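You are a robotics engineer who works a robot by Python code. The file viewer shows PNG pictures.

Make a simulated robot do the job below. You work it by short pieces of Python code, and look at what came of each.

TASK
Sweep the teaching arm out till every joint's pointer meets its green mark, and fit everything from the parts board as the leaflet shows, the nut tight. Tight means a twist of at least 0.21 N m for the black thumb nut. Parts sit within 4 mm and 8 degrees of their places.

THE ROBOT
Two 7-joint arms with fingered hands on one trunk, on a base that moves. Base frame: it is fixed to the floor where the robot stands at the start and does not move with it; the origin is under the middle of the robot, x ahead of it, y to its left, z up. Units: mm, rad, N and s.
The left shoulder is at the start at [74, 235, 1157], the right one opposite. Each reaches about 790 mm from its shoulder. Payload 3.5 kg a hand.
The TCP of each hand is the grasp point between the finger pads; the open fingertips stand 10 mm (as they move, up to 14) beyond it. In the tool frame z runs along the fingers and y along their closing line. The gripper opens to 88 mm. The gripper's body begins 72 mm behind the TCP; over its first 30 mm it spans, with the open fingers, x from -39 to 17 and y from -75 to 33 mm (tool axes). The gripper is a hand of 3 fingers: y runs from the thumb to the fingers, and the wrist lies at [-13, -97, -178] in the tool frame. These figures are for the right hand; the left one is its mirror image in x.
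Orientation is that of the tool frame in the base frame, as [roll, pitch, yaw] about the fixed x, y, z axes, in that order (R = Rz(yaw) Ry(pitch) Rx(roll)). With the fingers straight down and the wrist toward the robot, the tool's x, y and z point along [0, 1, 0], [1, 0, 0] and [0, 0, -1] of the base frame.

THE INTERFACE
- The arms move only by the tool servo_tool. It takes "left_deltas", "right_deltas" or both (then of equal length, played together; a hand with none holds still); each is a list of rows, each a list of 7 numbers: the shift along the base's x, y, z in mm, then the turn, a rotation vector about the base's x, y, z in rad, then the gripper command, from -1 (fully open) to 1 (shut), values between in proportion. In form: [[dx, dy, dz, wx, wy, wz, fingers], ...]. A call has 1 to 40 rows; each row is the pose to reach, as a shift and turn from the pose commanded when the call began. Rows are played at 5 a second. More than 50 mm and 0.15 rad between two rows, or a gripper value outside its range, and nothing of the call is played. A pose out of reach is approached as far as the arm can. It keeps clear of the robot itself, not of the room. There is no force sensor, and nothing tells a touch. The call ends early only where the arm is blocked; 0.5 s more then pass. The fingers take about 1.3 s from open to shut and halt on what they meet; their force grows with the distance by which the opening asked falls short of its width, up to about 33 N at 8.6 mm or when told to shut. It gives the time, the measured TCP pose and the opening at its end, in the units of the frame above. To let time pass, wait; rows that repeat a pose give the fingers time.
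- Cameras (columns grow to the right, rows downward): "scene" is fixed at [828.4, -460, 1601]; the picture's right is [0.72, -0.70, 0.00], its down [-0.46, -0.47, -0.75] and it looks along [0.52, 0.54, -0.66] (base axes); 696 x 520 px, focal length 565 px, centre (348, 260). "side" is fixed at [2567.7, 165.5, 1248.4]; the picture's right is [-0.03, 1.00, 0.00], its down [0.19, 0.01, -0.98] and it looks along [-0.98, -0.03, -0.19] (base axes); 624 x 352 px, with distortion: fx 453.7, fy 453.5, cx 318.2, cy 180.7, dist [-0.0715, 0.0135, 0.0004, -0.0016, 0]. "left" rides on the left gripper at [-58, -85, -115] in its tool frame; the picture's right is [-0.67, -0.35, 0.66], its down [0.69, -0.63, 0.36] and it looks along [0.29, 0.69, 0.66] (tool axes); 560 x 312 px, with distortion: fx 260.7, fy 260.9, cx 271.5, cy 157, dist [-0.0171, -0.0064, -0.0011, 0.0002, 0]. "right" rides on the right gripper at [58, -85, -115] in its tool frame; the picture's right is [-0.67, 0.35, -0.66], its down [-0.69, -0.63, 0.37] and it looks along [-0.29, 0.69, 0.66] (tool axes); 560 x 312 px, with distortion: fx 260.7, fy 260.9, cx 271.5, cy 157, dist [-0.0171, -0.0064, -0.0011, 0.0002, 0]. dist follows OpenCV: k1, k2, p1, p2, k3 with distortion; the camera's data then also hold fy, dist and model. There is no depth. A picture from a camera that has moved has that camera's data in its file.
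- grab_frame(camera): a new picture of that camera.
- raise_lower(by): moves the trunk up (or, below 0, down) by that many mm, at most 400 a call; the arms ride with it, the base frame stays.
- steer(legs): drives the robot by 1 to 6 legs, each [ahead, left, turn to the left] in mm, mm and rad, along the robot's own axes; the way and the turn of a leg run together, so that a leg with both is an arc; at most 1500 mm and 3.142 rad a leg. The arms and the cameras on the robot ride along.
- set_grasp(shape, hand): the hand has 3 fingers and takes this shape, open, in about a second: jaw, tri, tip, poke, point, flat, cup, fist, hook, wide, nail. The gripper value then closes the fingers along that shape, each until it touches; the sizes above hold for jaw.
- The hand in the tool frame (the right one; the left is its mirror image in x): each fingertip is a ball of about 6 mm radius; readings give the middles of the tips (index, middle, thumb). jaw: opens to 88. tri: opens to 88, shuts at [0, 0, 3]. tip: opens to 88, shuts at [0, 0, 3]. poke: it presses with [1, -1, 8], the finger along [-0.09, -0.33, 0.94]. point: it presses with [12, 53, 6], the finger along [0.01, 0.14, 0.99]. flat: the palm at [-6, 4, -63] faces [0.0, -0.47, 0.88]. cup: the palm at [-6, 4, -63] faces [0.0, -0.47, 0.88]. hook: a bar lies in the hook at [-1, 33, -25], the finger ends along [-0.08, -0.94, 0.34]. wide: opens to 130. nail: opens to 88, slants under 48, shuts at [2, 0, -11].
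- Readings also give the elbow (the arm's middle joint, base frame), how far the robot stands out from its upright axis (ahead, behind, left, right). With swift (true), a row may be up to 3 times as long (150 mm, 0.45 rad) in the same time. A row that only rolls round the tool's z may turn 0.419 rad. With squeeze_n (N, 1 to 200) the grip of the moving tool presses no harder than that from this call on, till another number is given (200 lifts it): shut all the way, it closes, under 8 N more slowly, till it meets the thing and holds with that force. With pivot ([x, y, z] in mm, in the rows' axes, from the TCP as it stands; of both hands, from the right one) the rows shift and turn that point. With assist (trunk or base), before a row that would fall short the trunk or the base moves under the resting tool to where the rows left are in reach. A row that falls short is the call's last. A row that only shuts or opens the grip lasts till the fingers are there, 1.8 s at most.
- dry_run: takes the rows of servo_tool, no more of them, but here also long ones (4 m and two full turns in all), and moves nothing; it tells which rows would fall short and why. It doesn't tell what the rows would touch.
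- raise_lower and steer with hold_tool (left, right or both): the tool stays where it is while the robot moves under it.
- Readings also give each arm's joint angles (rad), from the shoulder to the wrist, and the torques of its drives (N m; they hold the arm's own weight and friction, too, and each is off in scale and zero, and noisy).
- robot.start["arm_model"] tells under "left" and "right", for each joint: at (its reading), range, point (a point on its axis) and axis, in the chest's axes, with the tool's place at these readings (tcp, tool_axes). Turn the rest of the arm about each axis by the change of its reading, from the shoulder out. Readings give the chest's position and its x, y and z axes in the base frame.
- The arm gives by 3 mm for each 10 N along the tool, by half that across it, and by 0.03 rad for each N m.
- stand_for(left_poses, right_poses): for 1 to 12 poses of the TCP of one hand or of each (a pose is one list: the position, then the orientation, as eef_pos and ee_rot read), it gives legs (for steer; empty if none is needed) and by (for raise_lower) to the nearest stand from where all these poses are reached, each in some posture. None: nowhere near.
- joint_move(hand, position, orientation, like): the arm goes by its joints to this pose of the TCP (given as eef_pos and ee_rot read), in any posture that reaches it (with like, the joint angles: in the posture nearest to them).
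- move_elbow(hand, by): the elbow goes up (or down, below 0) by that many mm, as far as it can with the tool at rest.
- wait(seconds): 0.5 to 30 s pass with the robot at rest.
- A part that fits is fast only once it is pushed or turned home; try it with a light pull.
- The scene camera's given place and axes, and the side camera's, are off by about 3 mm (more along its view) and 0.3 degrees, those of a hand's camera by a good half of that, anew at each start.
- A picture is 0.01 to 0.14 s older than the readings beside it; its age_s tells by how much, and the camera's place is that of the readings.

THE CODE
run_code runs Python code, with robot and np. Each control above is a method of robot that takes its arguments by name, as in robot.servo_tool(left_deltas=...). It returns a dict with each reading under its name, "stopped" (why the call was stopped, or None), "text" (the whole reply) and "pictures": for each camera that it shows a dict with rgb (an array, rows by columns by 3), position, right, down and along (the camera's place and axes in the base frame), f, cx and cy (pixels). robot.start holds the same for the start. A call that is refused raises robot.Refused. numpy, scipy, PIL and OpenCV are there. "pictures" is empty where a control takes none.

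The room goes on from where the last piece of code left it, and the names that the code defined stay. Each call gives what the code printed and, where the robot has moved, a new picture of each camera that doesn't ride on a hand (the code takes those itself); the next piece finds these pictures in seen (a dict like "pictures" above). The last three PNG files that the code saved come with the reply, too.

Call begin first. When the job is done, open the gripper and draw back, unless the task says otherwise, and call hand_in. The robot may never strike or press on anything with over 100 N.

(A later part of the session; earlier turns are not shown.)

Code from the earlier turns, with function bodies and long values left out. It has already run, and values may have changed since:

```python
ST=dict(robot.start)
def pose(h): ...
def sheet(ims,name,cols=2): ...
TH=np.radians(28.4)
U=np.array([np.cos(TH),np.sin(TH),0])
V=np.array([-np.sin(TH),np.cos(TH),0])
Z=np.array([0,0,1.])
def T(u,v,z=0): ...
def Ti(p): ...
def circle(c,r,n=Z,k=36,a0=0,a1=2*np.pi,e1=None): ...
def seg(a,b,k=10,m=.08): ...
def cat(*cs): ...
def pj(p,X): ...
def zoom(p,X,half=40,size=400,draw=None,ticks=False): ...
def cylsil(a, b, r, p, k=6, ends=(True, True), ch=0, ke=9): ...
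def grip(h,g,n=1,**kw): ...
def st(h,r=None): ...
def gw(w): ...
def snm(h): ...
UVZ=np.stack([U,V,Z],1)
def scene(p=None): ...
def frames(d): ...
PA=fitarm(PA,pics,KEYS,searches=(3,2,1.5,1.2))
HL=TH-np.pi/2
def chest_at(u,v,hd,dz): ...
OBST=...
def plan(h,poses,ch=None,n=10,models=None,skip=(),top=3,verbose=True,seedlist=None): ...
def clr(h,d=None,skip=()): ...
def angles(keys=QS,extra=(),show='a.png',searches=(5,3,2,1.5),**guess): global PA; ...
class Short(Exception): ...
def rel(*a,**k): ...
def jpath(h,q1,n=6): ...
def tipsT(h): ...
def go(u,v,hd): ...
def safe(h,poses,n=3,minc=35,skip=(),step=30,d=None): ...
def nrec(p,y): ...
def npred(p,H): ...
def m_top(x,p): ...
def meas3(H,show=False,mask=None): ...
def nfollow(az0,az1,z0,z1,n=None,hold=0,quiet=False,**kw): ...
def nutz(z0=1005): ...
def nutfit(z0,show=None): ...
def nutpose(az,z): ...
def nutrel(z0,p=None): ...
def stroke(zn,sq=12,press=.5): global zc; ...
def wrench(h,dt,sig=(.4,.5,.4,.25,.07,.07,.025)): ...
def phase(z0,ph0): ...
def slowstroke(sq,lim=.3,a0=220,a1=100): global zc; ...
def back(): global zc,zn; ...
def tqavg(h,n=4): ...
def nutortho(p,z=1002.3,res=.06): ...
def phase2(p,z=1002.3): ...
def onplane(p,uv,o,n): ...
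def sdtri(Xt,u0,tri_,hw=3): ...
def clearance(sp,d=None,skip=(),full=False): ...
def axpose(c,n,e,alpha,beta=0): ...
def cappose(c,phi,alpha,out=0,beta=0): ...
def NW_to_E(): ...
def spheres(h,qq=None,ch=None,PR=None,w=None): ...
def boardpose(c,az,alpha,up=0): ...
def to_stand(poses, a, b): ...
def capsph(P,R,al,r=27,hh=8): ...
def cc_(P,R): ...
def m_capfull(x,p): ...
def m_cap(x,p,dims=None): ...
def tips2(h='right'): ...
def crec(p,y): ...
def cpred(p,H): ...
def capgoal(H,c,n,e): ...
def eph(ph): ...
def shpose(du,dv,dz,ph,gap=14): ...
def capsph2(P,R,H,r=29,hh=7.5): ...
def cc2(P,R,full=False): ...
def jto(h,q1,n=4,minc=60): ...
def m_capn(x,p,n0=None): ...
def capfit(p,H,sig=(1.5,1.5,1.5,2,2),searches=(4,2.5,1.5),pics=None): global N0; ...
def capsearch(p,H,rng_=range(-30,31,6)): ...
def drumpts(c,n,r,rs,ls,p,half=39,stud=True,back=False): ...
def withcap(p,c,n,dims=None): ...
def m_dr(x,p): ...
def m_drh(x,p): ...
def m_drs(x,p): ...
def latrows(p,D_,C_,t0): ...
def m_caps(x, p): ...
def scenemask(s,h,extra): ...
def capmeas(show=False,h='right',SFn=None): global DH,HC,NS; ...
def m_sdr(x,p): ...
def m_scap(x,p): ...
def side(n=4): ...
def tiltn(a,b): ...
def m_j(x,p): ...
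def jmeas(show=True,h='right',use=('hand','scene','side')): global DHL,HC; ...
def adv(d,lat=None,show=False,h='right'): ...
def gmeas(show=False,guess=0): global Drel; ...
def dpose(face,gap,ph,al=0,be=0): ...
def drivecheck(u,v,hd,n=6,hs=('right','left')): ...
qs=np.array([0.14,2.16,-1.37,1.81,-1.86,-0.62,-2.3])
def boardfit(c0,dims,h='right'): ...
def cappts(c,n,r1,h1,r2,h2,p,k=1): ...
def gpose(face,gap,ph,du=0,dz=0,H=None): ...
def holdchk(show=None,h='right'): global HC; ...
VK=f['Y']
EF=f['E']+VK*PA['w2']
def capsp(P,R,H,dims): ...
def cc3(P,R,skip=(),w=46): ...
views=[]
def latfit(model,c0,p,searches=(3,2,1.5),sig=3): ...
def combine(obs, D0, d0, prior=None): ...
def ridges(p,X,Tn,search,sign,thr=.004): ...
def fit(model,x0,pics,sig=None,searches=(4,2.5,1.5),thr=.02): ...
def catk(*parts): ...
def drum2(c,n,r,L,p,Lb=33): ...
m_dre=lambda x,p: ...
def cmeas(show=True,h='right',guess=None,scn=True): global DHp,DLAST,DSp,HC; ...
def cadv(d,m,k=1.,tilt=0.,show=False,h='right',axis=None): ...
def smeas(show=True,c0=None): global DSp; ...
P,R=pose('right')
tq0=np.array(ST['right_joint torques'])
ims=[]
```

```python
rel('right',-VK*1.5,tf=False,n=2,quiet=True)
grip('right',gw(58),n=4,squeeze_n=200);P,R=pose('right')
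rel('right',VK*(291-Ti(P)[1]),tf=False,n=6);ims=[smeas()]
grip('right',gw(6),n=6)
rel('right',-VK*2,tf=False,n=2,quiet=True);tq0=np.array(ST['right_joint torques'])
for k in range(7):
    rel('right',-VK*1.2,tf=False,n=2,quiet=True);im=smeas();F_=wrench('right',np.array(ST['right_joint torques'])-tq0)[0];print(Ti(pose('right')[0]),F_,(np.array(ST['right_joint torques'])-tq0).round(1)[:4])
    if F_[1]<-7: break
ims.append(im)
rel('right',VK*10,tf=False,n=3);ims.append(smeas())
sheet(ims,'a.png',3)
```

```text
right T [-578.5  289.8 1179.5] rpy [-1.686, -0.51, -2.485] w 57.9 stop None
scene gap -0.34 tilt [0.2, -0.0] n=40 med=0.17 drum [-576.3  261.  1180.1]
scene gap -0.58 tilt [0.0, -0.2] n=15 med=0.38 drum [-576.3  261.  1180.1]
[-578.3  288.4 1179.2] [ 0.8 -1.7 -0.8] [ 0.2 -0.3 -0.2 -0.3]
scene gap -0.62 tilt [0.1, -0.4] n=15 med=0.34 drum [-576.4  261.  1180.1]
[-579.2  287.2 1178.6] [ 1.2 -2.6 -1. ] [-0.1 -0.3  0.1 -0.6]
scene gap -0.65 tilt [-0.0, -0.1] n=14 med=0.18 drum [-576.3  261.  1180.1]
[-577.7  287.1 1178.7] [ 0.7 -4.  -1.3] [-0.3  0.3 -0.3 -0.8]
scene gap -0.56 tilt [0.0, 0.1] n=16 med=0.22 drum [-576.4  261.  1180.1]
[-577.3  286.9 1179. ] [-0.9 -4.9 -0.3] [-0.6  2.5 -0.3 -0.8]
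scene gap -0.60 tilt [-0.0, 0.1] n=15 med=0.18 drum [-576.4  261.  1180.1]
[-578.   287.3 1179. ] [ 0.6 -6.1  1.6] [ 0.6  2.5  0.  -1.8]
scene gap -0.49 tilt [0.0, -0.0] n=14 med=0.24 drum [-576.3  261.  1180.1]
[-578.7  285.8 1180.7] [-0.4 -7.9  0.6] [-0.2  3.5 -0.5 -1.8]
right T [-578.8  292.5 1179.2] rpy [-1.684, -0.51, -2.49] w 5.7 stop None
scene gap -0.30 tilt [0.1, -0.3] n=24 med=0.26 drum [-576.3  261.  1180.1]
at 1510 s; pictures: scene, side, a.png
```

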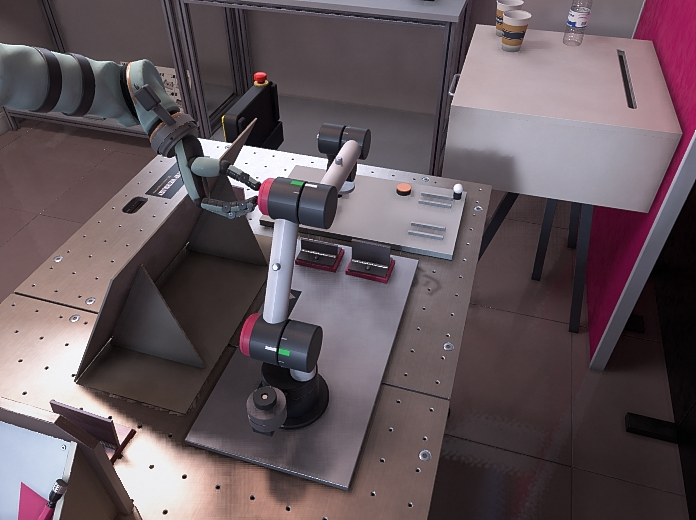

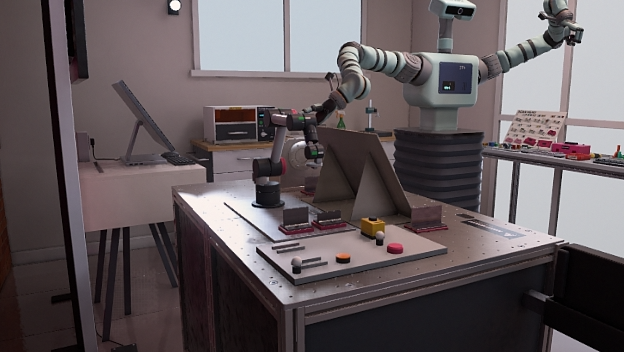

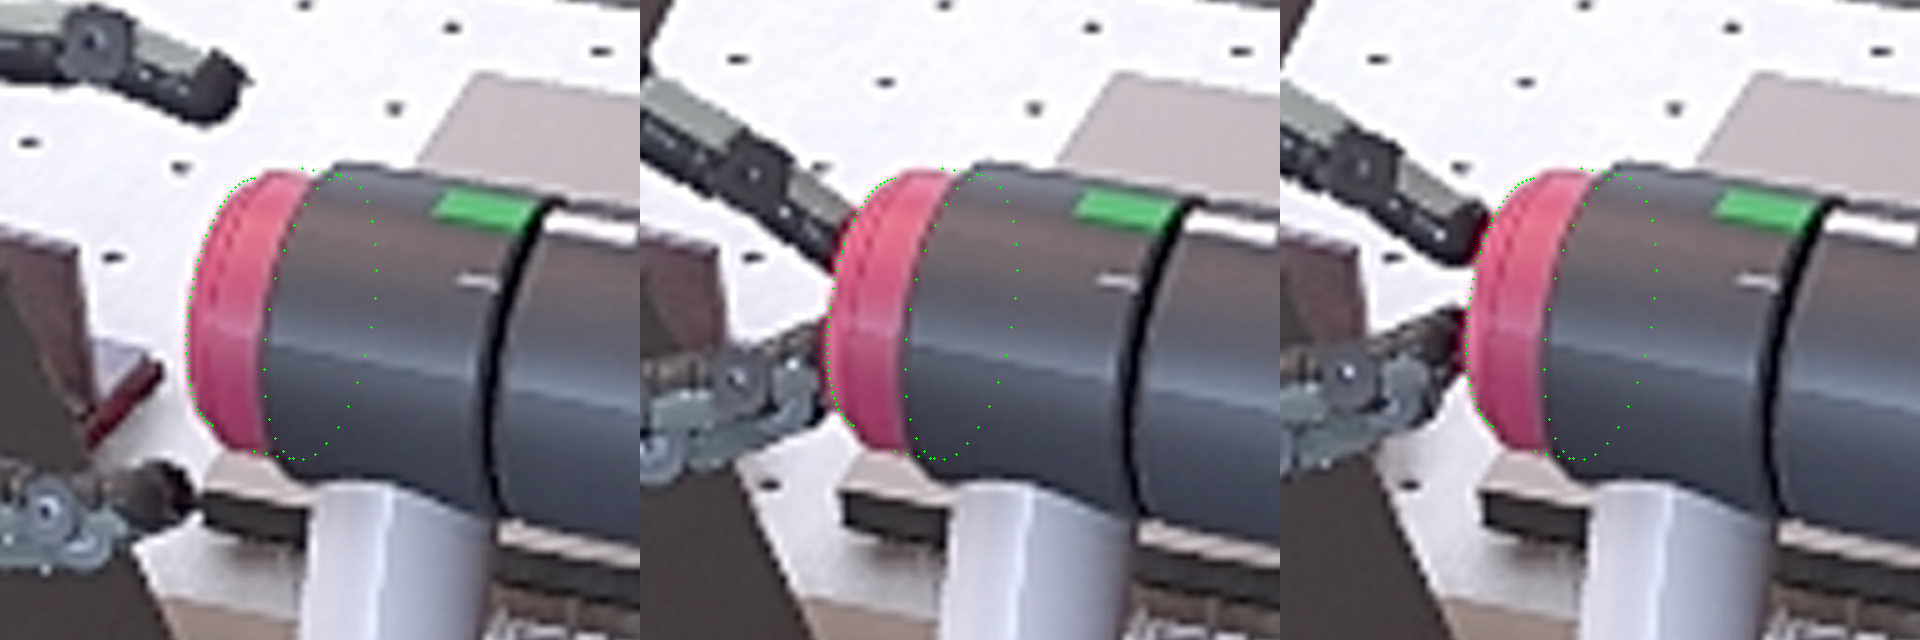

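```python
grip('right',gw(56),n=5);P,R=pose('right')
rel('right',-VK*(Ti(P)[1]-270.5)+U*1.2,tf=False,n=8)
grip('right',1,n=14,squeeze_n=1.5);print(np.array(ST['right_fingertips']),ST['right_grip_width']);tq0=np.array(ST['right_joint torques']);ims=[smeas()]
for k in range(3):
    rel('right',VK*1.5,tf=False,n=3,quiet=True);im=smeas();F_=wrench('right',np.array(ST['right_joint torques'])-tq0)[0];print(Ti(pose('right')[0]),F_,ST['right_grip_width']);ims.append(im)
sheet([ims[0],ims[2],ims[3]],'a.png',3)
```

```text
right T [-577.5  270.6 1178.9] rpy [-1.686, -0.512, -2.49] w 55.7 stop None
[[  6.5  28.3   3.8]
 [ -7.   27.3   3.4]
 [  0.4 -29.1   3.1]] 43.7
scene gap -0.34 tilt [0.1, 0.2] n=38 med=0.16 drum [-576.4  261.  1180.1]
scene gap -0.29 tilt [0.1, 0.4] n=33 med=0.13 drum [-576.4  261.  1180.1]
[-576.9  271.2 1178.4] [-0.8  3.1  0.3] 43.5
scene gap -0.30 tilt [0.1, 0.3] n=35 med=0.14 drum [-576.4  261.  1180.1]
[-577.   271.9 1178.9] [-0.6  3.1  0.8] 43.8
scene gap -0.39 tilt [0.2, 0.2] n=38 med=0.15 drum [-576.4  261.  1180. ]
[-576.8  272.4 1179.5] [-1.8  2.9  0.1] 44.0
at 1520 s; pictures: scene, side, a.png
```

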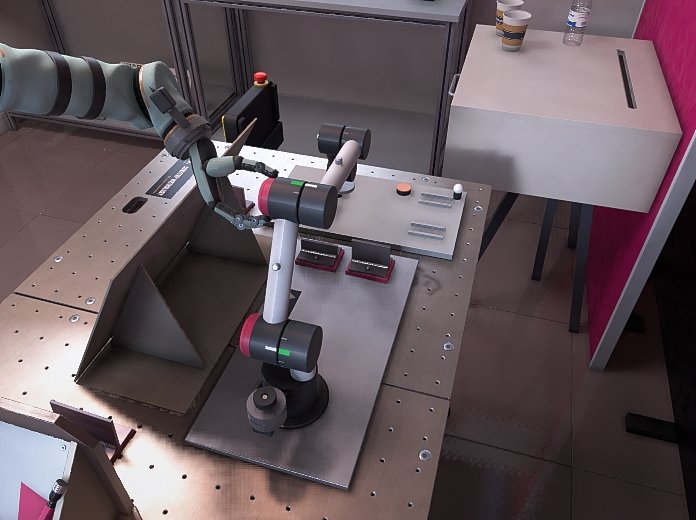

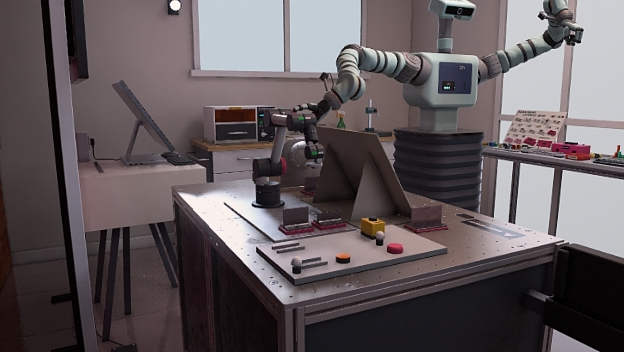

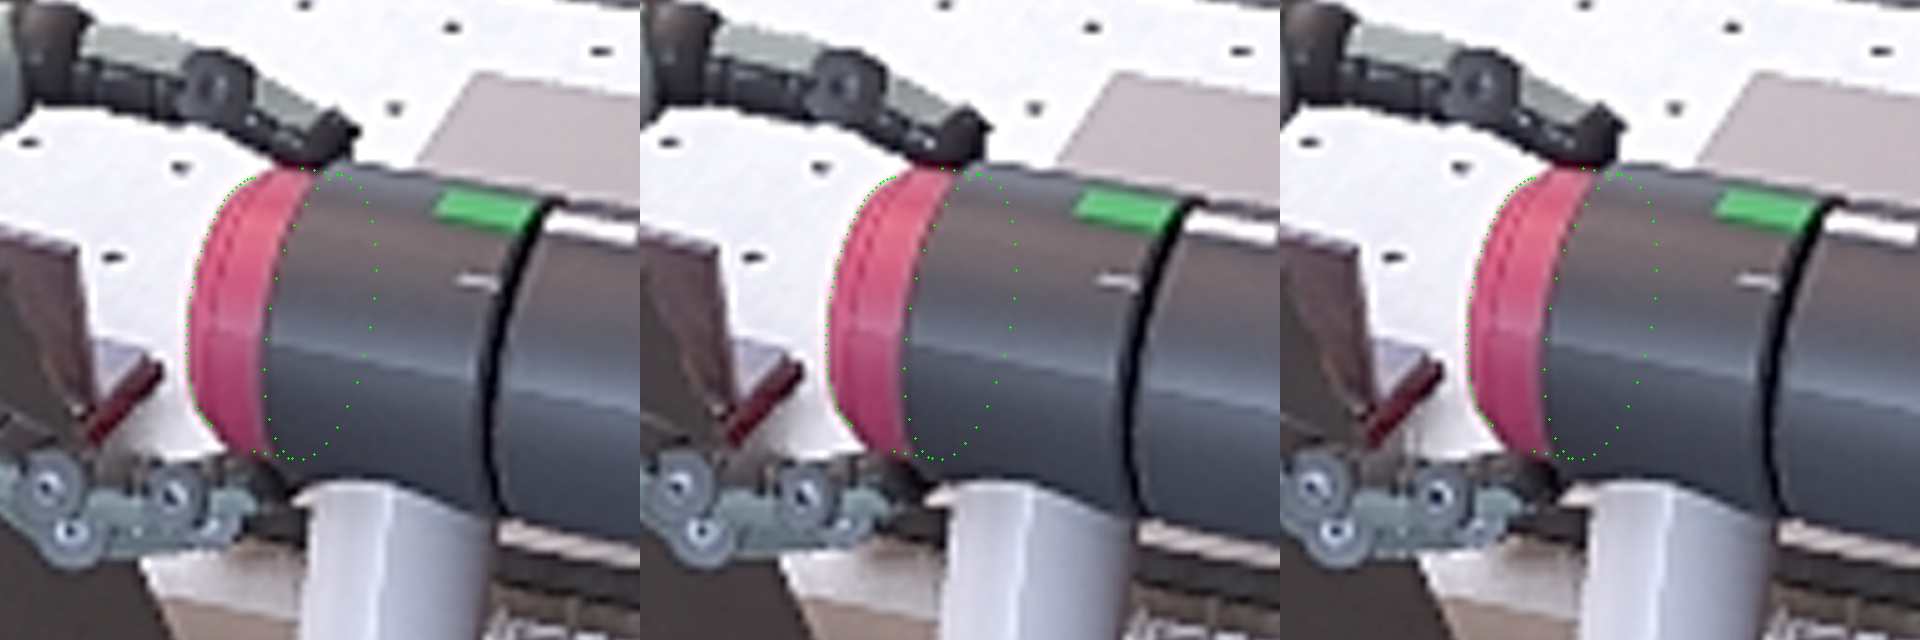

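```python
grip('right',gw(62),n=4,squeeze_n=200)
rel('right',VK*22,tf=False,n=5);_=smeas()
OBST['capM']=(tuple(Ti(EF+VK*8)),(25,8,25))
rel('right',(0,0,25),n=4);va=snm('right');print(clr('right',PA))
rel('right',(-20,0,40),n=4);vb=snm('right');print(clr('right',PA))
rel('right',(-20,10,50),n=4);vc=snm('right');print(clr('right',PA))
angles(['q1','q2','q3','q4'],show=None);f=frames(PA)
s=scene()
m1=(f['S']+f['E'])/2+f['Y']*PA['y1'];m2=(f['E']+f['W'])/2+f['Y']*PA['y2'];n1=-f['R2'][:,0];n2=-f['R3'][:,0]
print(Ti(m1),n1@UVZ,Ti(m2),n2@UVZ)
sheet([va['rgb'],vb['rgb'],vc['rgb'],views[-1][0]['rgb']],'a.png',2)
```

```text
right T [-576.8  295.9 1179.2] rpy [-1.685, -0.51, -2.49] w 64.1 stop None
scene gap -0.34 tilt [0.2, 0.2] n=40 med=0.17 drum [-576.3  261.  1180.1]
right T [-575.9  295.5 1203. ] rpy [-1.685, -0.51, -2.492] w 64.1 stop None
(41, 'leaflet', 'body')
right T [-596.7  297.2 1242.8] rpy [-1.687, -0.509, -2.486] w 64.1 stop None
(61, 'capM', 'knuckle')
right T [-616.5  306.3 1294. ] rpy [-1.687, -0.509, -2.486] w 64.1 stop None
(97, 'capM', 'knuckle')
{'q1': 0.5, 'q2': 31.7, 'q3': 59.5, 'q4': 59.4, 'q5': 0, 'q6': 30} n=444 med=0.33
[-625.8  240.8 1099.5] [-0.9 -0.   0.5] [-491.   202.5 1178.4] [0. 0. 1.]
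at 1526 s; pictures: scene, side, a.png
```

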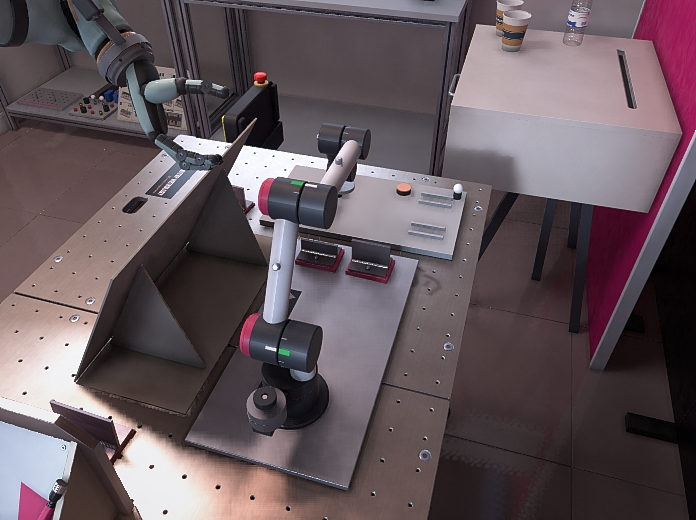

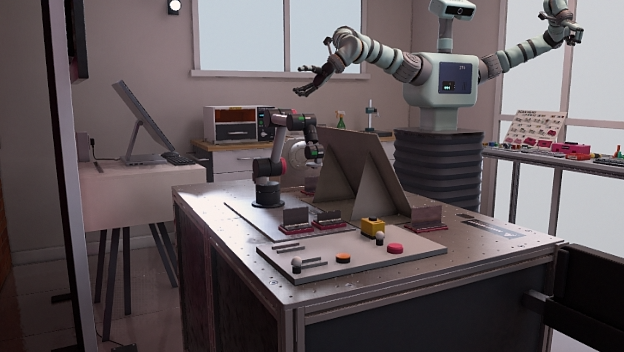

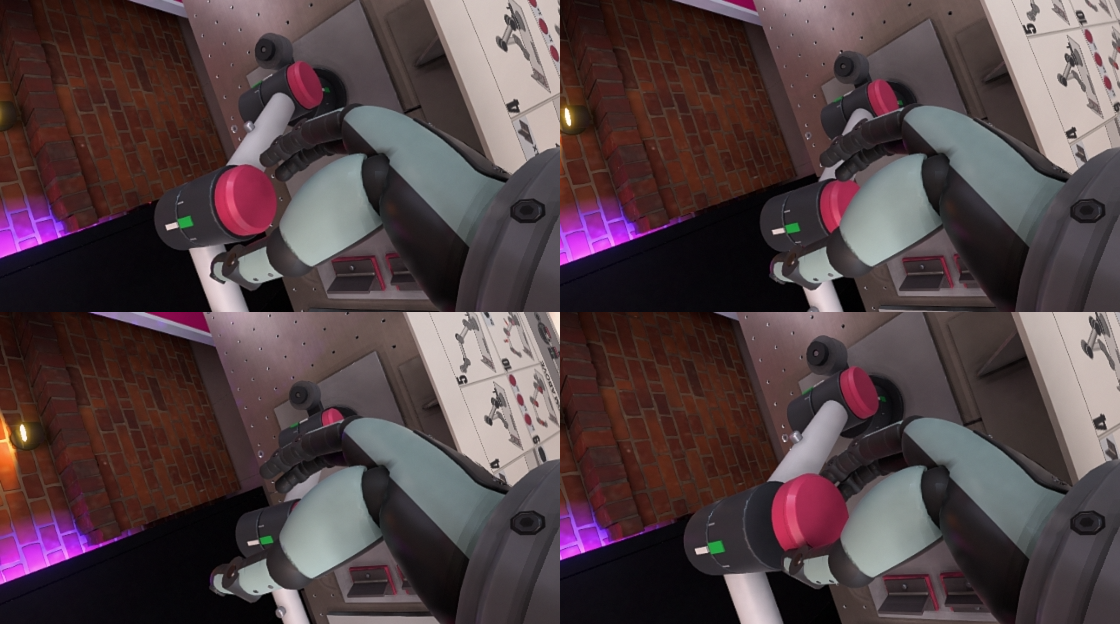

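```python
a1=f['R2'][:,2];a2=f['R3'][:,2]
def m_st(base,ax,n,rt):
    def m(x,p):
        c=base+ax*x[0]+VK*x[1];return cylsil(c+n*(rt-.5),c+n*(rt+x[2]),x[3],p,k=5,ends=(False,True),ch=1.,ke=10)
    return m
pics1=[views[1][0],views[2][0],views[3][0],va,s]
for p_ in pics1: p_.pop('mask',None)
M1=m_st(m1,a1,n1,PA['rt1']);x1=fit(M1,[10,0,7,4.8],pics1,sig=[4,3,2,.5],searches=(4,3,2,1.5));print(x1,fit.info)
pics2=[views[0][0],views[1][0],vc,s]
for p_ in pics2: p_.pop('mask',None)
M2=m_st(m2,a2,n2,PA['rt2']);x2=fit(M2,[0,0,7,4.8],pics2,sig=[4,3,2,.5],searches=(4,3,2,1.5));print(x2,fit.info)
sheet([zoom(p_,m1+a1*x1[0]+n1*20,18,380,M1(x1,p_)[0]) for p_ in pics1]+[zoom(p_,m2+a2*x2[0]+n2*18,18,380,M2(x2,p_)[0]) for p_ in pics2],'a.png',5)
```

```text
[8.2 1.5 8.4 3.1] n=97 med=0.36
[-2.4 -0.3  9.3  5. ] n=78 med=0.26
at 1526 s; pictures: a.png
```

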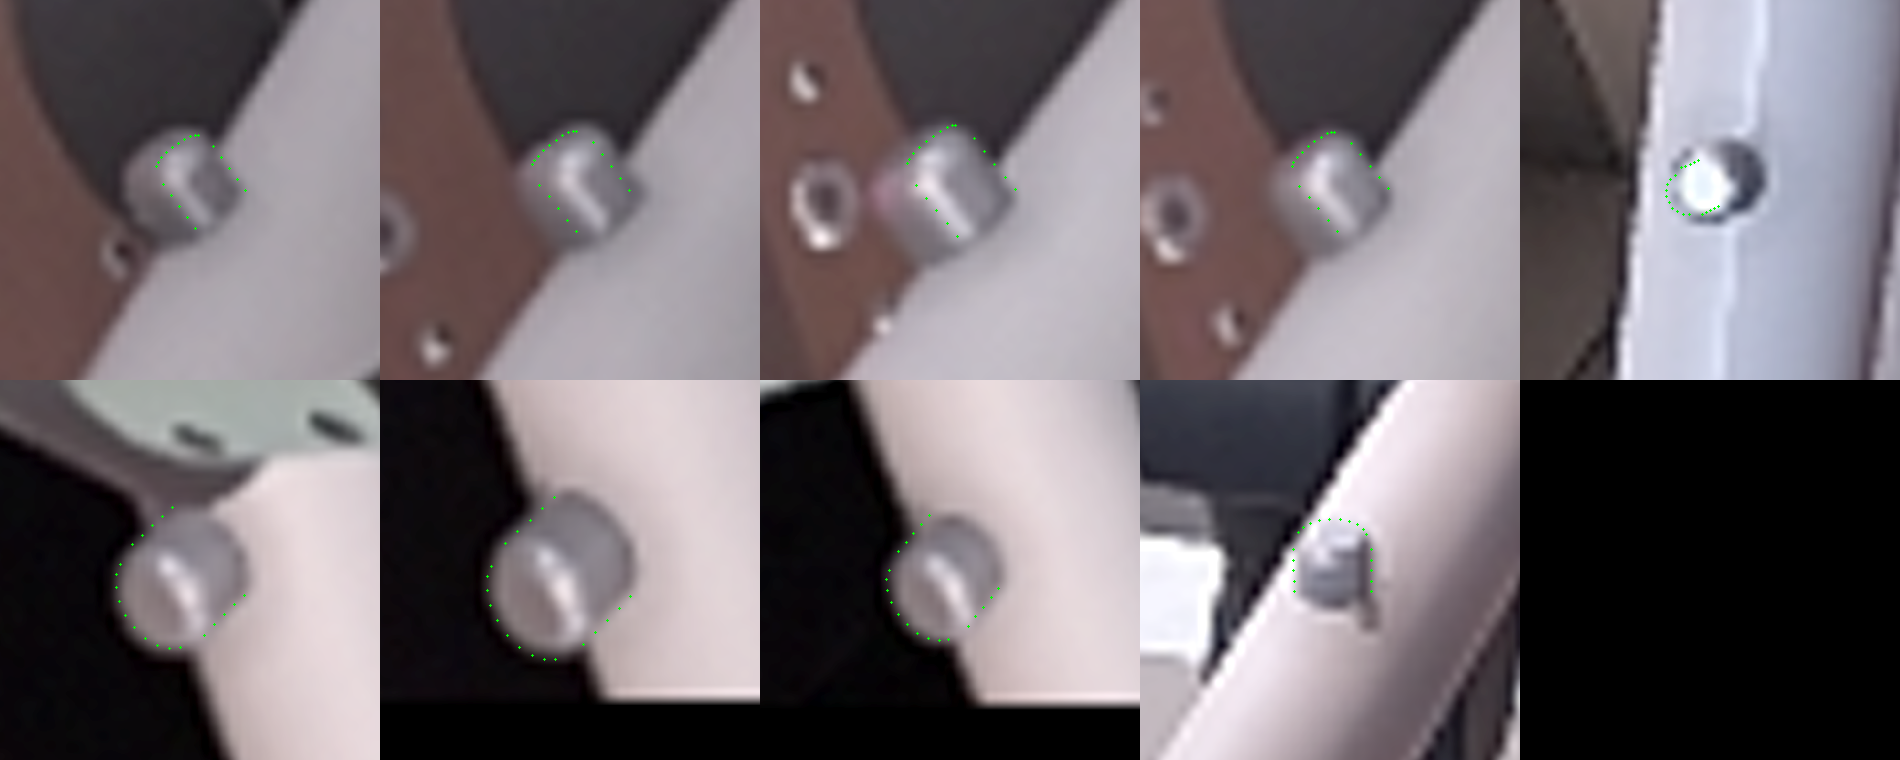

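```python
ST1=dict(t=9.5,h=8);ST2=dict(t=-1.5,h=8.5)
def L_to_E(u1=715,v1=503):
    u0,v0=Ti(np.r_[ST['robot x, y, heading'][:2],0])[:2]
    if drivecheck(u0,1330,TH)<45: raise Short('clear')
    go(u0,1330,TH)
    if drivecheck(720,1330,TH,n=14)<60: raise Short('clear')
    go(300,1330,TH);go(720,1330,TH);go(720,1330,HL)
    if drivecheck(u1,v1,HL)<60: raise Short('clear')
    go(u1,v1,HL)
L_to_E()
CS_=T(-108.7,320,895.8)
for u0,v0 in ((540,520),(560,560),(500,560)):
  for az in (75,90):
    print(u0,v0,az,end=' ');r=plan('right',[boardpose(CS_,az,0,150),boardpose(CS_,az,0,75),boardpose(CS_,az,0,6)],chest_at(u0,v0,HL,200),models=[PA]*3,top=1,skip=['capS'],seedlist=[qs])
print(OBST['scanner'],ST['stands out'])
```

```text
[(58, 'capM', 'tip'), (80, 'capM', 'tip'), (97, 'leaflet', 'finger'), (101, 'leaflet', 'finger'), (111, 'leaflet', 'tip'), (128, 'leaflet', 'tip'), (152, 'leaflet', 'tip')]
base [424.2, 841.7, 0.499] T [-859.  1329.2    0. ] None t 1528.8
[(149, 'leaflet', 'tip'), (149, 'leaflet', 'tip'), (148, 'leaflet', 'tip'), (151, 'leaflet', 'tip'), (200, 'leaflet', 'tip'), (286, 'leaflet', 'tip'), (363, 'table', 'finger'), (391, 'table', 'finger'), (444, 'table', 'finger'), (515, 'table', 'finger'), (568, 'table', 'arm'), (629, 'table', 'arm'), (701, 'table', 'arm'), (783, 'table', 'arm'), (871, 'table', 'arm')]
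base [1446.5, 1400.3, 0.516] T [ 306.  1334.4    0. ] None t 1535.9
base [1801.8, 1593.9, 0.49] T [ 710.6 1335.7    0. ] None t 1539.4
base [1814.3, 1588.9, -1.074] T [ 719.2 1325.3    0. ] None t 1543.9
[(466, 'table', 'finger'), (395, 'table', 'finger'), (362, 'table', 'finger'), (328, 'deco2', 'tip'), (282, 'leaflet', 'tip'), (245, 'leaflet', 'tip'), (273, 'leaflet', 'tip')]
base [2203.0, 861.7, -1.08] T [715.3 500.8   0. ] None t 1549.1
540 520 75   margin 0.42 (25, 'mkA', 'knuckle') [0.14, 2.14, -1.46, 1.78, -1.63, -0.61, -2.32] -> [0.16, 1.7, -1.48, 1.46, -1.46, -0.59, -2.59] elbowT [  31.  453. 1482.]
540 520 90   margin 0.46 (31, 'mkA', 'knuckle') [0.08, 2.11, -1.41, 1.66, -1.89, -0.78, -2.19] -> [0.1, 1.66, -1.4, 1.33, -1.87, -0.69, -2.36] elbowT [  26.  450. 1471.]
560 560 75   margin 0.48 (25, 'mkA', 'knuckle') [0.13, 2.09, -1.32, 1.65, -1.85, -0.5, -2.13] -> [0.16, 1.65, -1.35, 1.32, -1.74, -0.45, -2.38] elbowT [  44.  488. 1467.]
560 560 90   margin 0.52 (31, 'mkA', 'knuckle') [0.05, 2.04, -1.25, 1.52, -2.09, -0.71, -1.98] -> [0.12, 1.6, -1.28, 1.18, -2.18, -0.62, -2.09] elbowT [  39.  486. 1455.]
500 560 75   margin 0.08 (25, 'mkA', 'knuckle') [0.19, 2.17, -1.36, 1.92, -1.43, -0.42, -2.61] -> [0.37, 1.71, -1.6, 1.6, -1.17, -0.51, -2.92] elbowT [  -5.  492. 1489.]
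500 560 90   margin 0.42 (31, 'mkA', 'knuckle') [0.15, 2.14, -1.34, 1.81, -1.88, -0.56, -2.31] -> [0.17, 1.69, -1.36, 1.49, -1.77, -0.51, -2.58] elbowT [  -9.  490. 1481.]
((-229, 332, 924), (30, 19, 29)) [486.0, 261.0, 521.0, 824.0]
at 1549 s; pictures: scene, side
```

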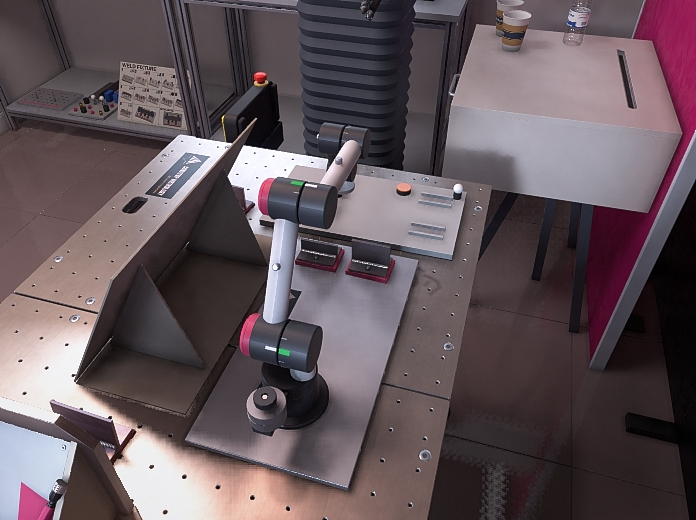

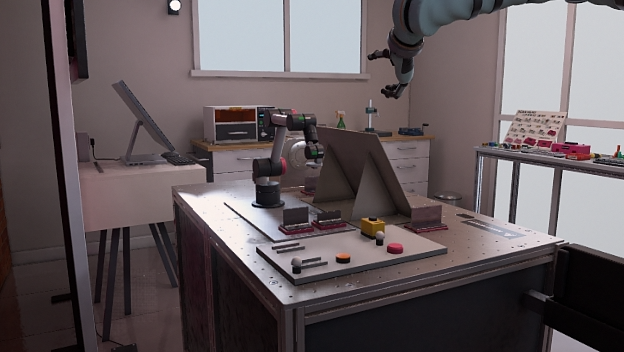

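```python
for u0,v0 in ((560,440),(590,460),(620,480)):
  for az in (80,90):
    print(u0,v0,az,end=' ');r=plan('right',[boardpose(CS_,az,0,150),boardpose(CS_,az,0,75),boardpose(CS_,az,0,6)],chest_at(u0,v0,HL,200),models=[PA]*3,top=1,skip=['capS'],seedlist=[qs])
r=plan('right',[boardpose(CS_,85,0,150),boardpose(CS_,85,0,75),boardpose(CS_,85,0,6)],chest_at(590,460,HL,200),models=[PA]*3,top=1,skip=['capS'],seedlist=[qs])
QP=r[0][2];jpath('right',QP,8)
```

```text
560 440 80   margin 0.47 (27, 'mkA', 'knuckle') [0.02, 2.1, -1.62, 1.65, -1.6, -0.99, -2.23] -> [0.03, 1.66, -1.58, 1.33, -1.53, -0.9, -2.39] elbowT [  44.  375. 1469.]
560 440 90   margin 0.50 (31, 'mkA', 'knuckle') [0.0, 2.07, -1.61, 1.57, -1.71, -1.09, -2.21] -> [0.02, 1.63, -1.56, 1.23, -1.7, -0.98, -2.33] elbowT [  41.  375. 1460.]
590 460 80   margin 0.52 (27, 'mkA', 'knuckle') [0.02, 2.05, -1.56, 1.5, -1.71, -0.96, -2.08] -> [0.04, 1.61, -1.52, 1.15, -1.7, -0.86, -2.2] elbowT [  69.  395. 1455.]
590 460 90   margin 0.56 (31, 'mkA', 'knuckle') [0.01, 2.01, -1.54, 1.41, -1.81, -1.08, -2.06] -> [0.03, 1.57, -1.51, 1.04, -1.85, -0.98, -2.13] elbowT [  65.  395. 1445.]
620 480 80   margin 0.58 (27, 'mkA', 'knuckle') [0.02, 1.98, -1.49, 1.33, -1.85, -0.95, -1.92] -> [0.06, 1.53, -1.47, 0.94, -1.9, -0.87, -1.98] elbowT [  92.  415. 1436.]
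620 480 90   margin 0.63 (31, 'mkA', 'knuckle') [0.01, 1.94, -1.47, 1.22, -1.93, -1.09, -1.89] -> [0.07, 1.47, -1.47, 0.78, -2.02, -1.04, -1.9] elbowT [  88.  416. 1423.]
  margin 0.54 (29, 'mkA', 'knuckle') [0.01, 2.03, -1.55, 1.45, -1.77, -1.02, -2.07] -> [0.04, 1.59, -1.52, 1.1, -1.78, -0.92, -2.17] elbowT [  67.  395. 1450.]
  tcp [ -96.  259. 1296.] elb [ 190.  475. 1460.] (316, 'leaflet', 'knuckle')
  tcp [-134.  268. 1331.] elb [ 189.  477. 1459.] (279, 'leaflet', 'knuckle')
  tcp [-147.  255. 1360.] elb [ 189.  480. 1458.] (275, 'leaflet', 'knuckle')
  tcp [-137.  228. 1366.] elb [ 189.  482. 1458.] (289, 'leaflet', 'knuckle')
  tcp [-112.  201. 1341.] elb [ 189.  485. 1458.] (298, 'wr', 'knuckle')
  tcp [ -77.  191. 1286.] elb [ 189.  487. 1458.] (300, 'leaflet', 'body')
  tcp [ -41.  212. 1212.] elb [ 190.  489. 1459.] (291, 'leaflet', 'ring')
  tcp [  -8.  270. 1135.] elb [ 190.  491. 1461.] (253, 'capS', 'knuckle')
  tcp [  16.  363. 1075.] elb [ 191.  492. 1462.] (225, 'board', 'knuckle')
at 1549 s; pictures: none, as the robot has not moved
```

```python
jto('right',QP,n=7);grip('right',gw(70),n=3)
if drivecheck(590,460,HL)>45: go(590,460,HL)
views=[]
for du,dv,up in ((20,20,120),(-50,25,110),(0,0,45)):
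    tg=boardpose(CS_+U*du+V*dv,85,0,up);safe('right',[tg],n=2,minc=20,skip=['capS']);views.append(snm('right'))
sheet([v['rgb'] for v in views],'a.png',2)
```

```text
right T [-136.8  267.2 1336.3] rpy [-1.262, -0.853, 2.127] w 64.1 stop None
  q [0.777, 1.988, -1.314, 1.471, 1.054, -1.548, -1.611] elbow [ 191.  479. 1460.]
    (276, 'leaflet', 'knuckle')
right T [-145.9  250.9 1365.7] rpy [-0.592, -1.18, 1.763] w 64.3 stop None
  q [0.66, 2.004, -1.368, 1.475, 0.585, -1.459, -1.677] elbow [ 191.  484. 1461.]
    (276, 'leaflet', 'knuckle')
right T [-129.4  221.2 1361.5] rpy [0.875, -1.25, 0.595] w 64.3 stop None
  q [0.534, 2.018, -1.415, 1.478, 0.117, -1.37, -1.749] elbow [ 194.  486. 1461.]
    (293, 'leaflet', 'body')
right T [ -93.4  199.4 1314.5] rpy [1.747, -0.933, 0.059] w 64.3 stop None
  q [0.4, 2.026, -1.457, 1.473, -0.356, -1.29, -1.813] elbow [ 193.  491. 1461.]
    (296, 'leaflet', 'body')
right T [ -52.6  210.2 1235.5] rpy [2.191, -0.563, 0.013] w 64.3 stop None
  q [0.258, 2.03, -1.489, 1.47, -0.815, -1.218, -1.887] elbow [ 191.  490. 1463.]
    (292, 'leaflet', 'ring')
right T [ -14.5  266.7 1146.3] rpy [2.584, -0.237, 0.143] w 64.3 stop None
  q [0.112, 2.032, -1.51, 1.461, -1.281, -1.136, -1.965] elbow [ 191.  491. 1463.]
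    (261, 'capS', 'knuckle')
right T [  15.3  365.8 1074.6] rpy [2.999, -0.016, 0.408] w 64.3 stop None
  q [-0.035, 2.03, -1.52, 1.454, -1.742, -1.042, -2.072] elbow [ 193.  492. 1462.]
    (224, 'board', 'knuckle')
[(180, 'table', 'tip'), (175, 'board', 'tip'), (169, 'board', 'tip'), (162, 'capS', 'tip'), (156, 'capS', 'tip'), (149, 'mkA', 'tip'), (140, 'scanner', 'tip')]
base [2108.9, 766.8, -1.071] T [587.4 462.1   0. ] None t 1560.7
   [-98.0, 332.0, 1048.0] (161, 'scanner', 'knuckle') elb [63.0, 447.0, 1455.0] mg 0.56
   [-86.0, 341.0, 1021.0] (137, 'mkA', 'knuckle') elb [60.0, 448.0, 1446.0] mg 0.60
[-0.051, 1.967, -1.489, 1.513, -1.831, -0.822, -2.197]
   [-123.0, 342.0, 1011.0] (116, 'scanner', 'knuckle') elb [53.0, 451.0, 1417.0] mg 0.69
   [-157.0, 345.0, 1009.0] (100, 'scanner', 'knuckle') elb [50.0, 450.0, 1389.0] mg 0.79
[-0.052, 1.772, -1.482, 1.056, -2.019, -1.005, -1.843]
   [-135.0, 330.0, 978.0] (81, 'scanner', 'knuckle') elb [48.0, 447.0, 1376.0] mg 0.83
   [-109.0, 322.0, 943.0] (59, 'mkA', 'knuckle') elb [47.0, 448.0, 1362.0] mg 0.88
[-0.03, 1.684, -1.433, 1.197, -1.958, -0.78, -2.115]
at 1566 s; pictures: scene, side, a.png
```

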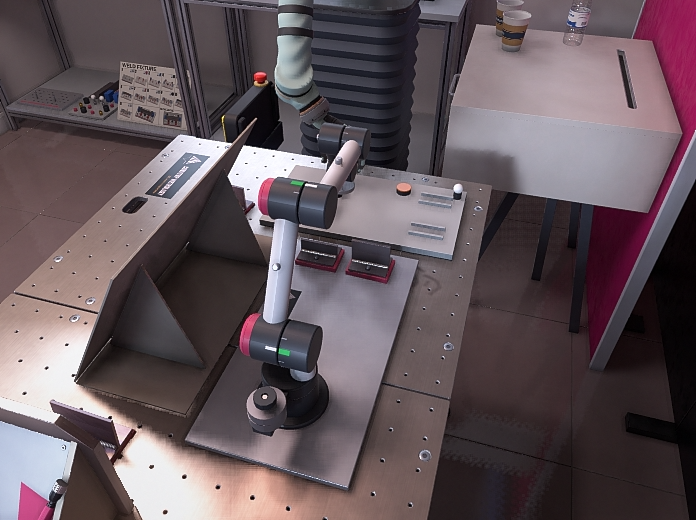

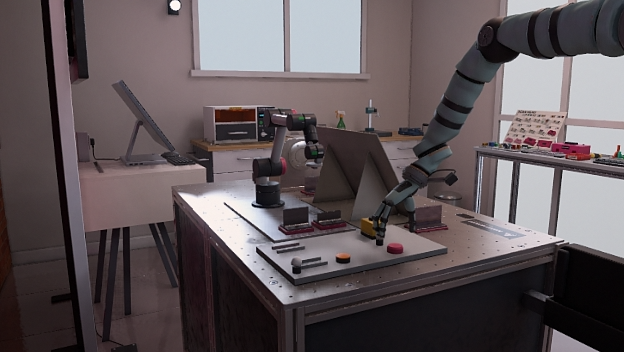

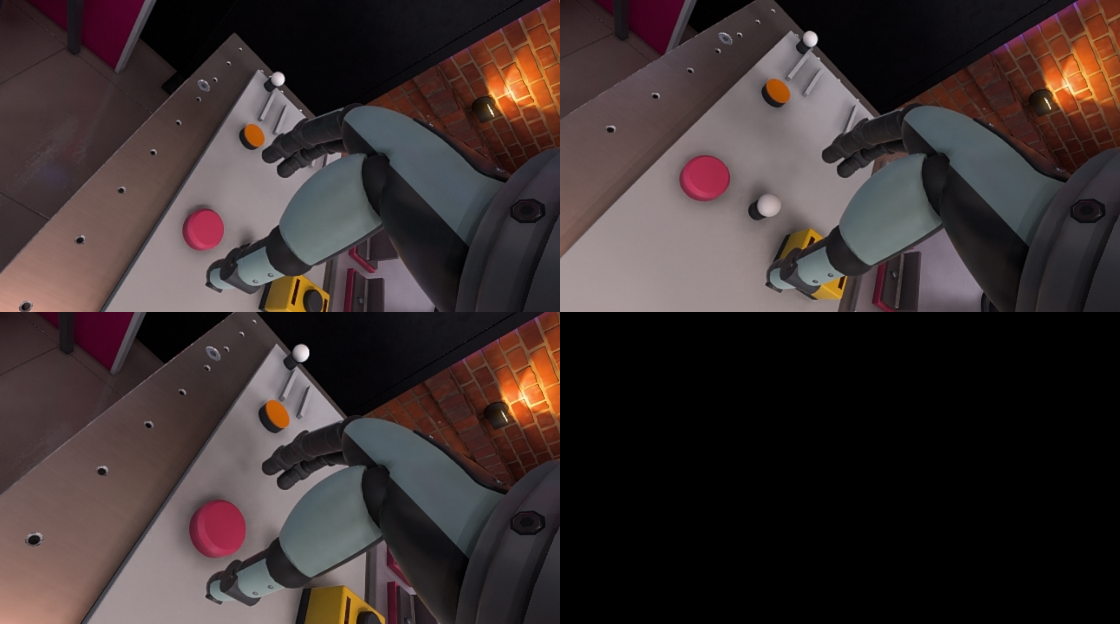

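```python
mS=lambda x,p:cappts(T(*x[:3]),Z,x[3],9,x[4],x[5],p)
x=fit(mS,[-108.7,320,895.8,19,16,15.2],views,sig=[5,5,.5,3,3,1],searches=(6,4,3,2,1.5));print(x,fit.info)
for v_ in views:
    y=fit(lambda y,p:mS(np.r_[y,x[3:]],p),x[:3],[v_],sig=[5,5,.3],searches=(3,2,1.5));print(y,fit.info)
xS=x
sheet([zoom(v_,T(*x[:3])+Z*7,42,640,mS(x,v_)[0]) for v_ in views],'a.png',3)
```

```text
[-107.1  319.   895.1   18.7   18.8   11.5] n=223 med=0.23
[-107.1  319.1  895.2] n=77 med=0.15
[-107.   318.2  895.3] n=78 med=0.14
[-107.2  319.2  894.9] n=67 med=0.15
at 1566 s; pictures: a.png
```

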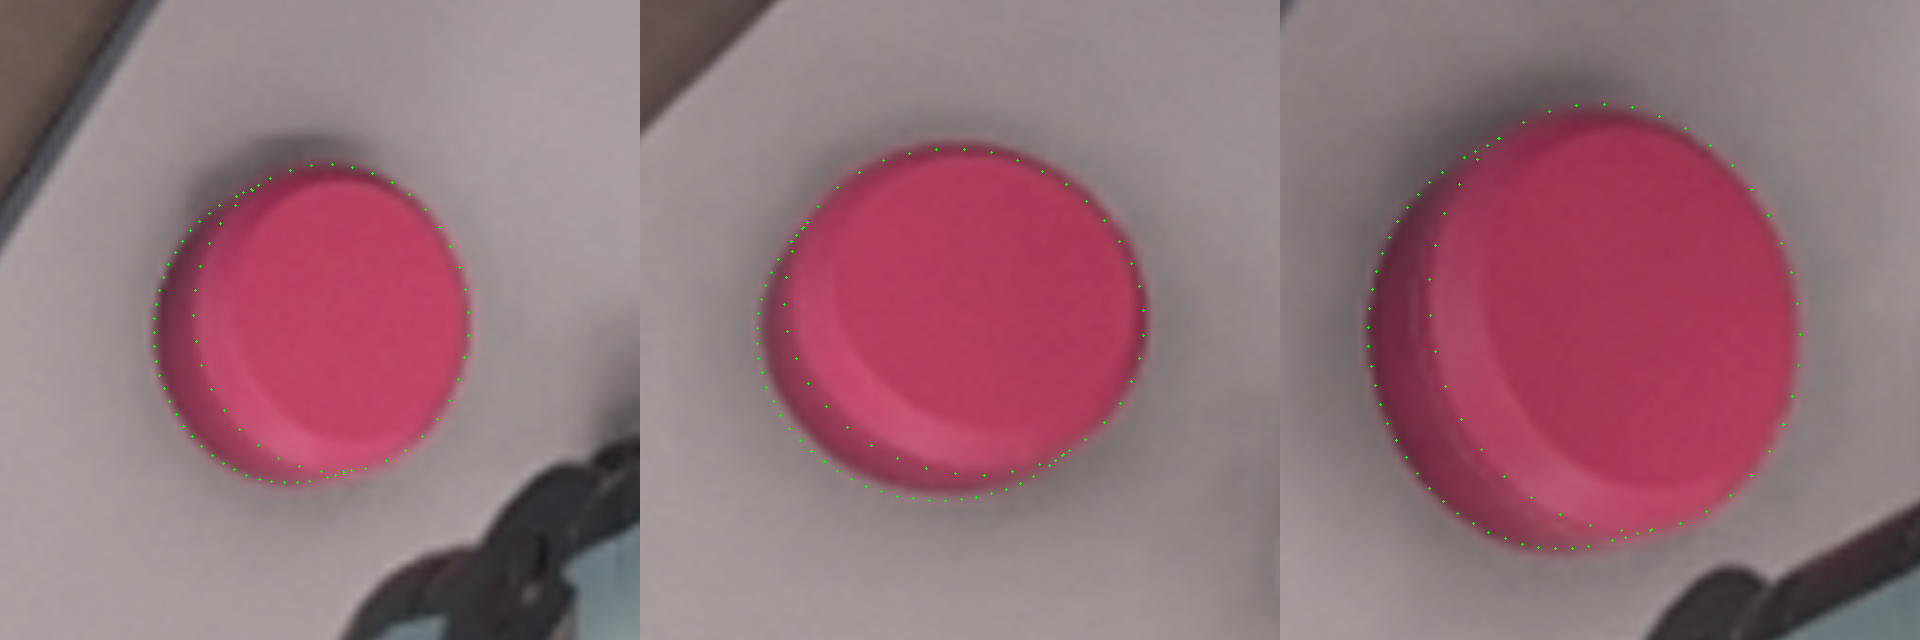

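```python
def cappts(c,n,r1,h1,r2,h2,p,k=1,ref=None):
    w=p['position']-c;hc=w@n;w=w-n*hc;d=np.linalg.norm(w);w/=d;al=np.arccos(min(r1/d,.999));out=[]
    out.append(circle(c+n*h2,r2,n,40,e1=w) if hc>h2 else circle(c+n*h2,r2,n,40,-al+.1,al,w))
    out.append(circle(c,r1,n,30,-al+.1,al,w) if hc>0 else circle(c,r1,n,30,e1=w))
    a2=np.arccos(np.clip((r1-(hc-h1)*(r1-r2)/(h2-h1))/d,-1,1)) if hc>h1 else al
    a2=max(a2,al);out.append(circle(c+n*h1,r1,n,30,-a2+.1,a2,w))
    e2=np.cross(n,w)
    for s in(1,-1): o=r1*(np.cos(al)*w+s*np.sin(al)*e2);out.append(seg(c+o,c+o+n*h1,4,.15))
    return cat(*out)
x=fit(m_capfull,[-107.1,319,895.1,18.7,11.8,15.7,15],views,sig=[2,2,.5,.5,.5,.5,.5],searches=(2,1.5,1.2));print(x,fit.info)
CAPS=tuple(np.round(x[3:],2));CAPD=CAPS;CS_=T(*x[:3])
grip('right',gw(48),n=3)
safe('right',[boardpose(CS_,85,0,22)],n=2,minc=10,skip=['capS','board'],step=10)
v_,y,d=boardfit(CS_,CAPS)
rel('right',(d[0],d[1],-6),n=3,hold=1)
v_,y,d=boardfit(CS_,CAPS);print(tipsT('right'))
sheet([zoom(v_,CS_,70,800,m_capfull(np.r_[y,CAPS],v_)[0])],'a.png',1)
```

```text
[-107.2  318.8  894.9   18.9   11.4   16.1   15.6] n=295 med=0.31
   [-108.0, 320.0, 933.0] (50, 'mkA', 'knuckle') elb [46.0, 446.0, 1352.0] mg 0.88
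   [-107.0, 319.0, 919.0] (40, 'mkA', 'knuckle') elb [46.0, 447.0, 1339.0] mg 0.87
[-0.009, 1.607, -1.436, 1.126, -1.993, -0.757, -2.107]
cap [-108.4  317.4  893.9] n=64 med=0.18 cap-tcp [ -1.4  -1.1 -25.9]
right T [-107.4  317.3  913.1] rpy [-3.136, -0.001, 0.407] w 49.7 stop None
cap [-107.6  316.6  893.5] n=58 med=0.15 cap-tcp [ -0.2  -0.9 -19.7]
[[-103.2  286.   908.9]
 [-116.8  288.4  910.6]
 [-104.5  347.2  910.4]]
at 1570 s; pictures: scene, side, a.png
```

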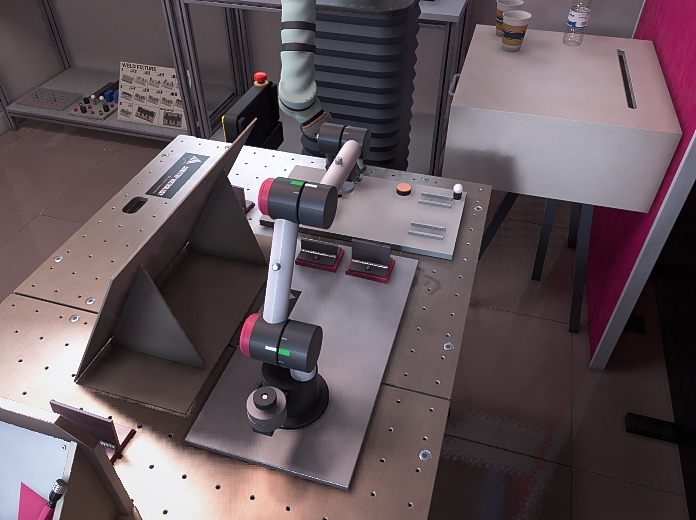

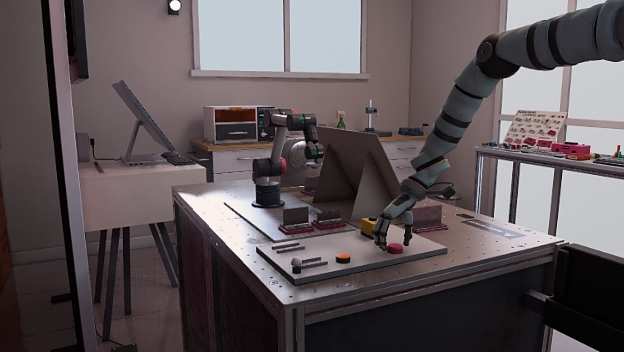

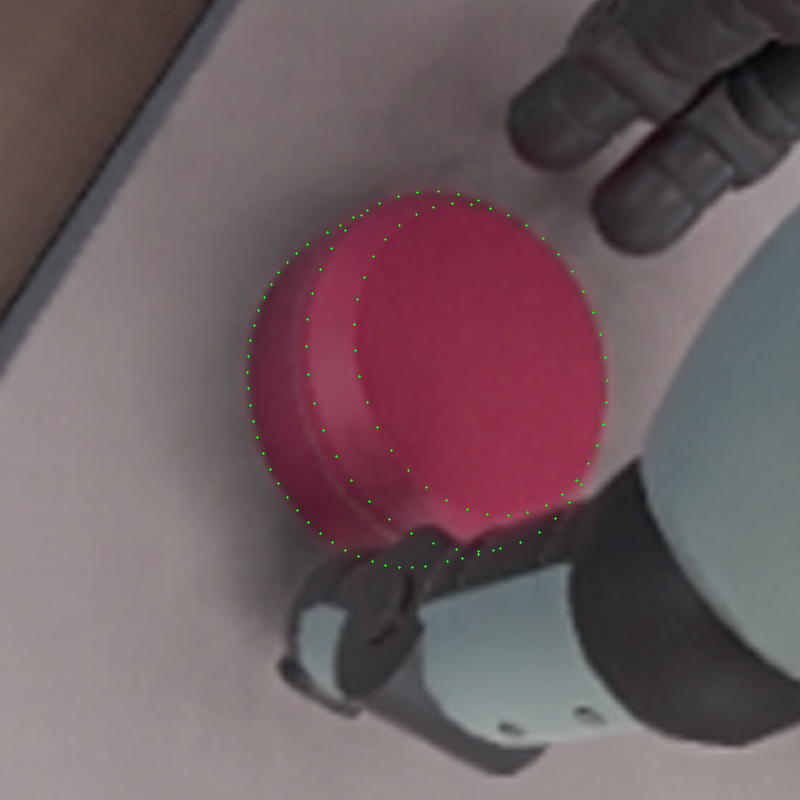

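```python
CAPS=(18.7,11.4,15.9,15.4);CAPD=CAPS
rel('right',(.3,0,-6),n=3,hold=1);v_,y,d=boardfit(CS_,CAPS);print(tipsT('right'))
grip('right',1,n=6,squeeze_n=12);st('right');print(np.array(ST['right_fingertips']))
va=snm('right')
rel('right',(0,0,16),n=4);vb=snm('right');print(np.array(ST['right_fingertips']))
cpx=pj(va,CS_+Z*8)[0]
sheet([zoom(v_,cpx,70,640),zoom(va,cpx,70,640),zoom(vb,cpx,70,640)],'a.png',3)
```

```text
right T [-107.3  317.7  906.2] rpy [-3.136, -0.001, 0.407] w 49.7 stop None
cap [-107.5  318.7  894.8] n=51 med=0.17 cap-tcp [ -0.    0.4 -11.6]
[[-103.1  286.4  902. ]
 [-116.7  288.8  903.7]
 [-104.4  347.6  903.5]]
right T [-107.5  317.6  906.3] rpy [-3.136, -0.001, 0.407] w 27.3 stop None
[[  7.6  20.1   3.4]
 [ -7.2  18.7   3.7]
 [  0.2 -23.    2.8]]
right T [-107.7  317.6  923.1] rpy [-3.136, -0.001, 0.407] w 27.3 stop None
[[  7.6  20.1   3.4]
 [ -7.2  18.7   3.7]
 [  2.2 -22.8   2.3]]
at 1575 s; pictures: scene, side, a.png
```

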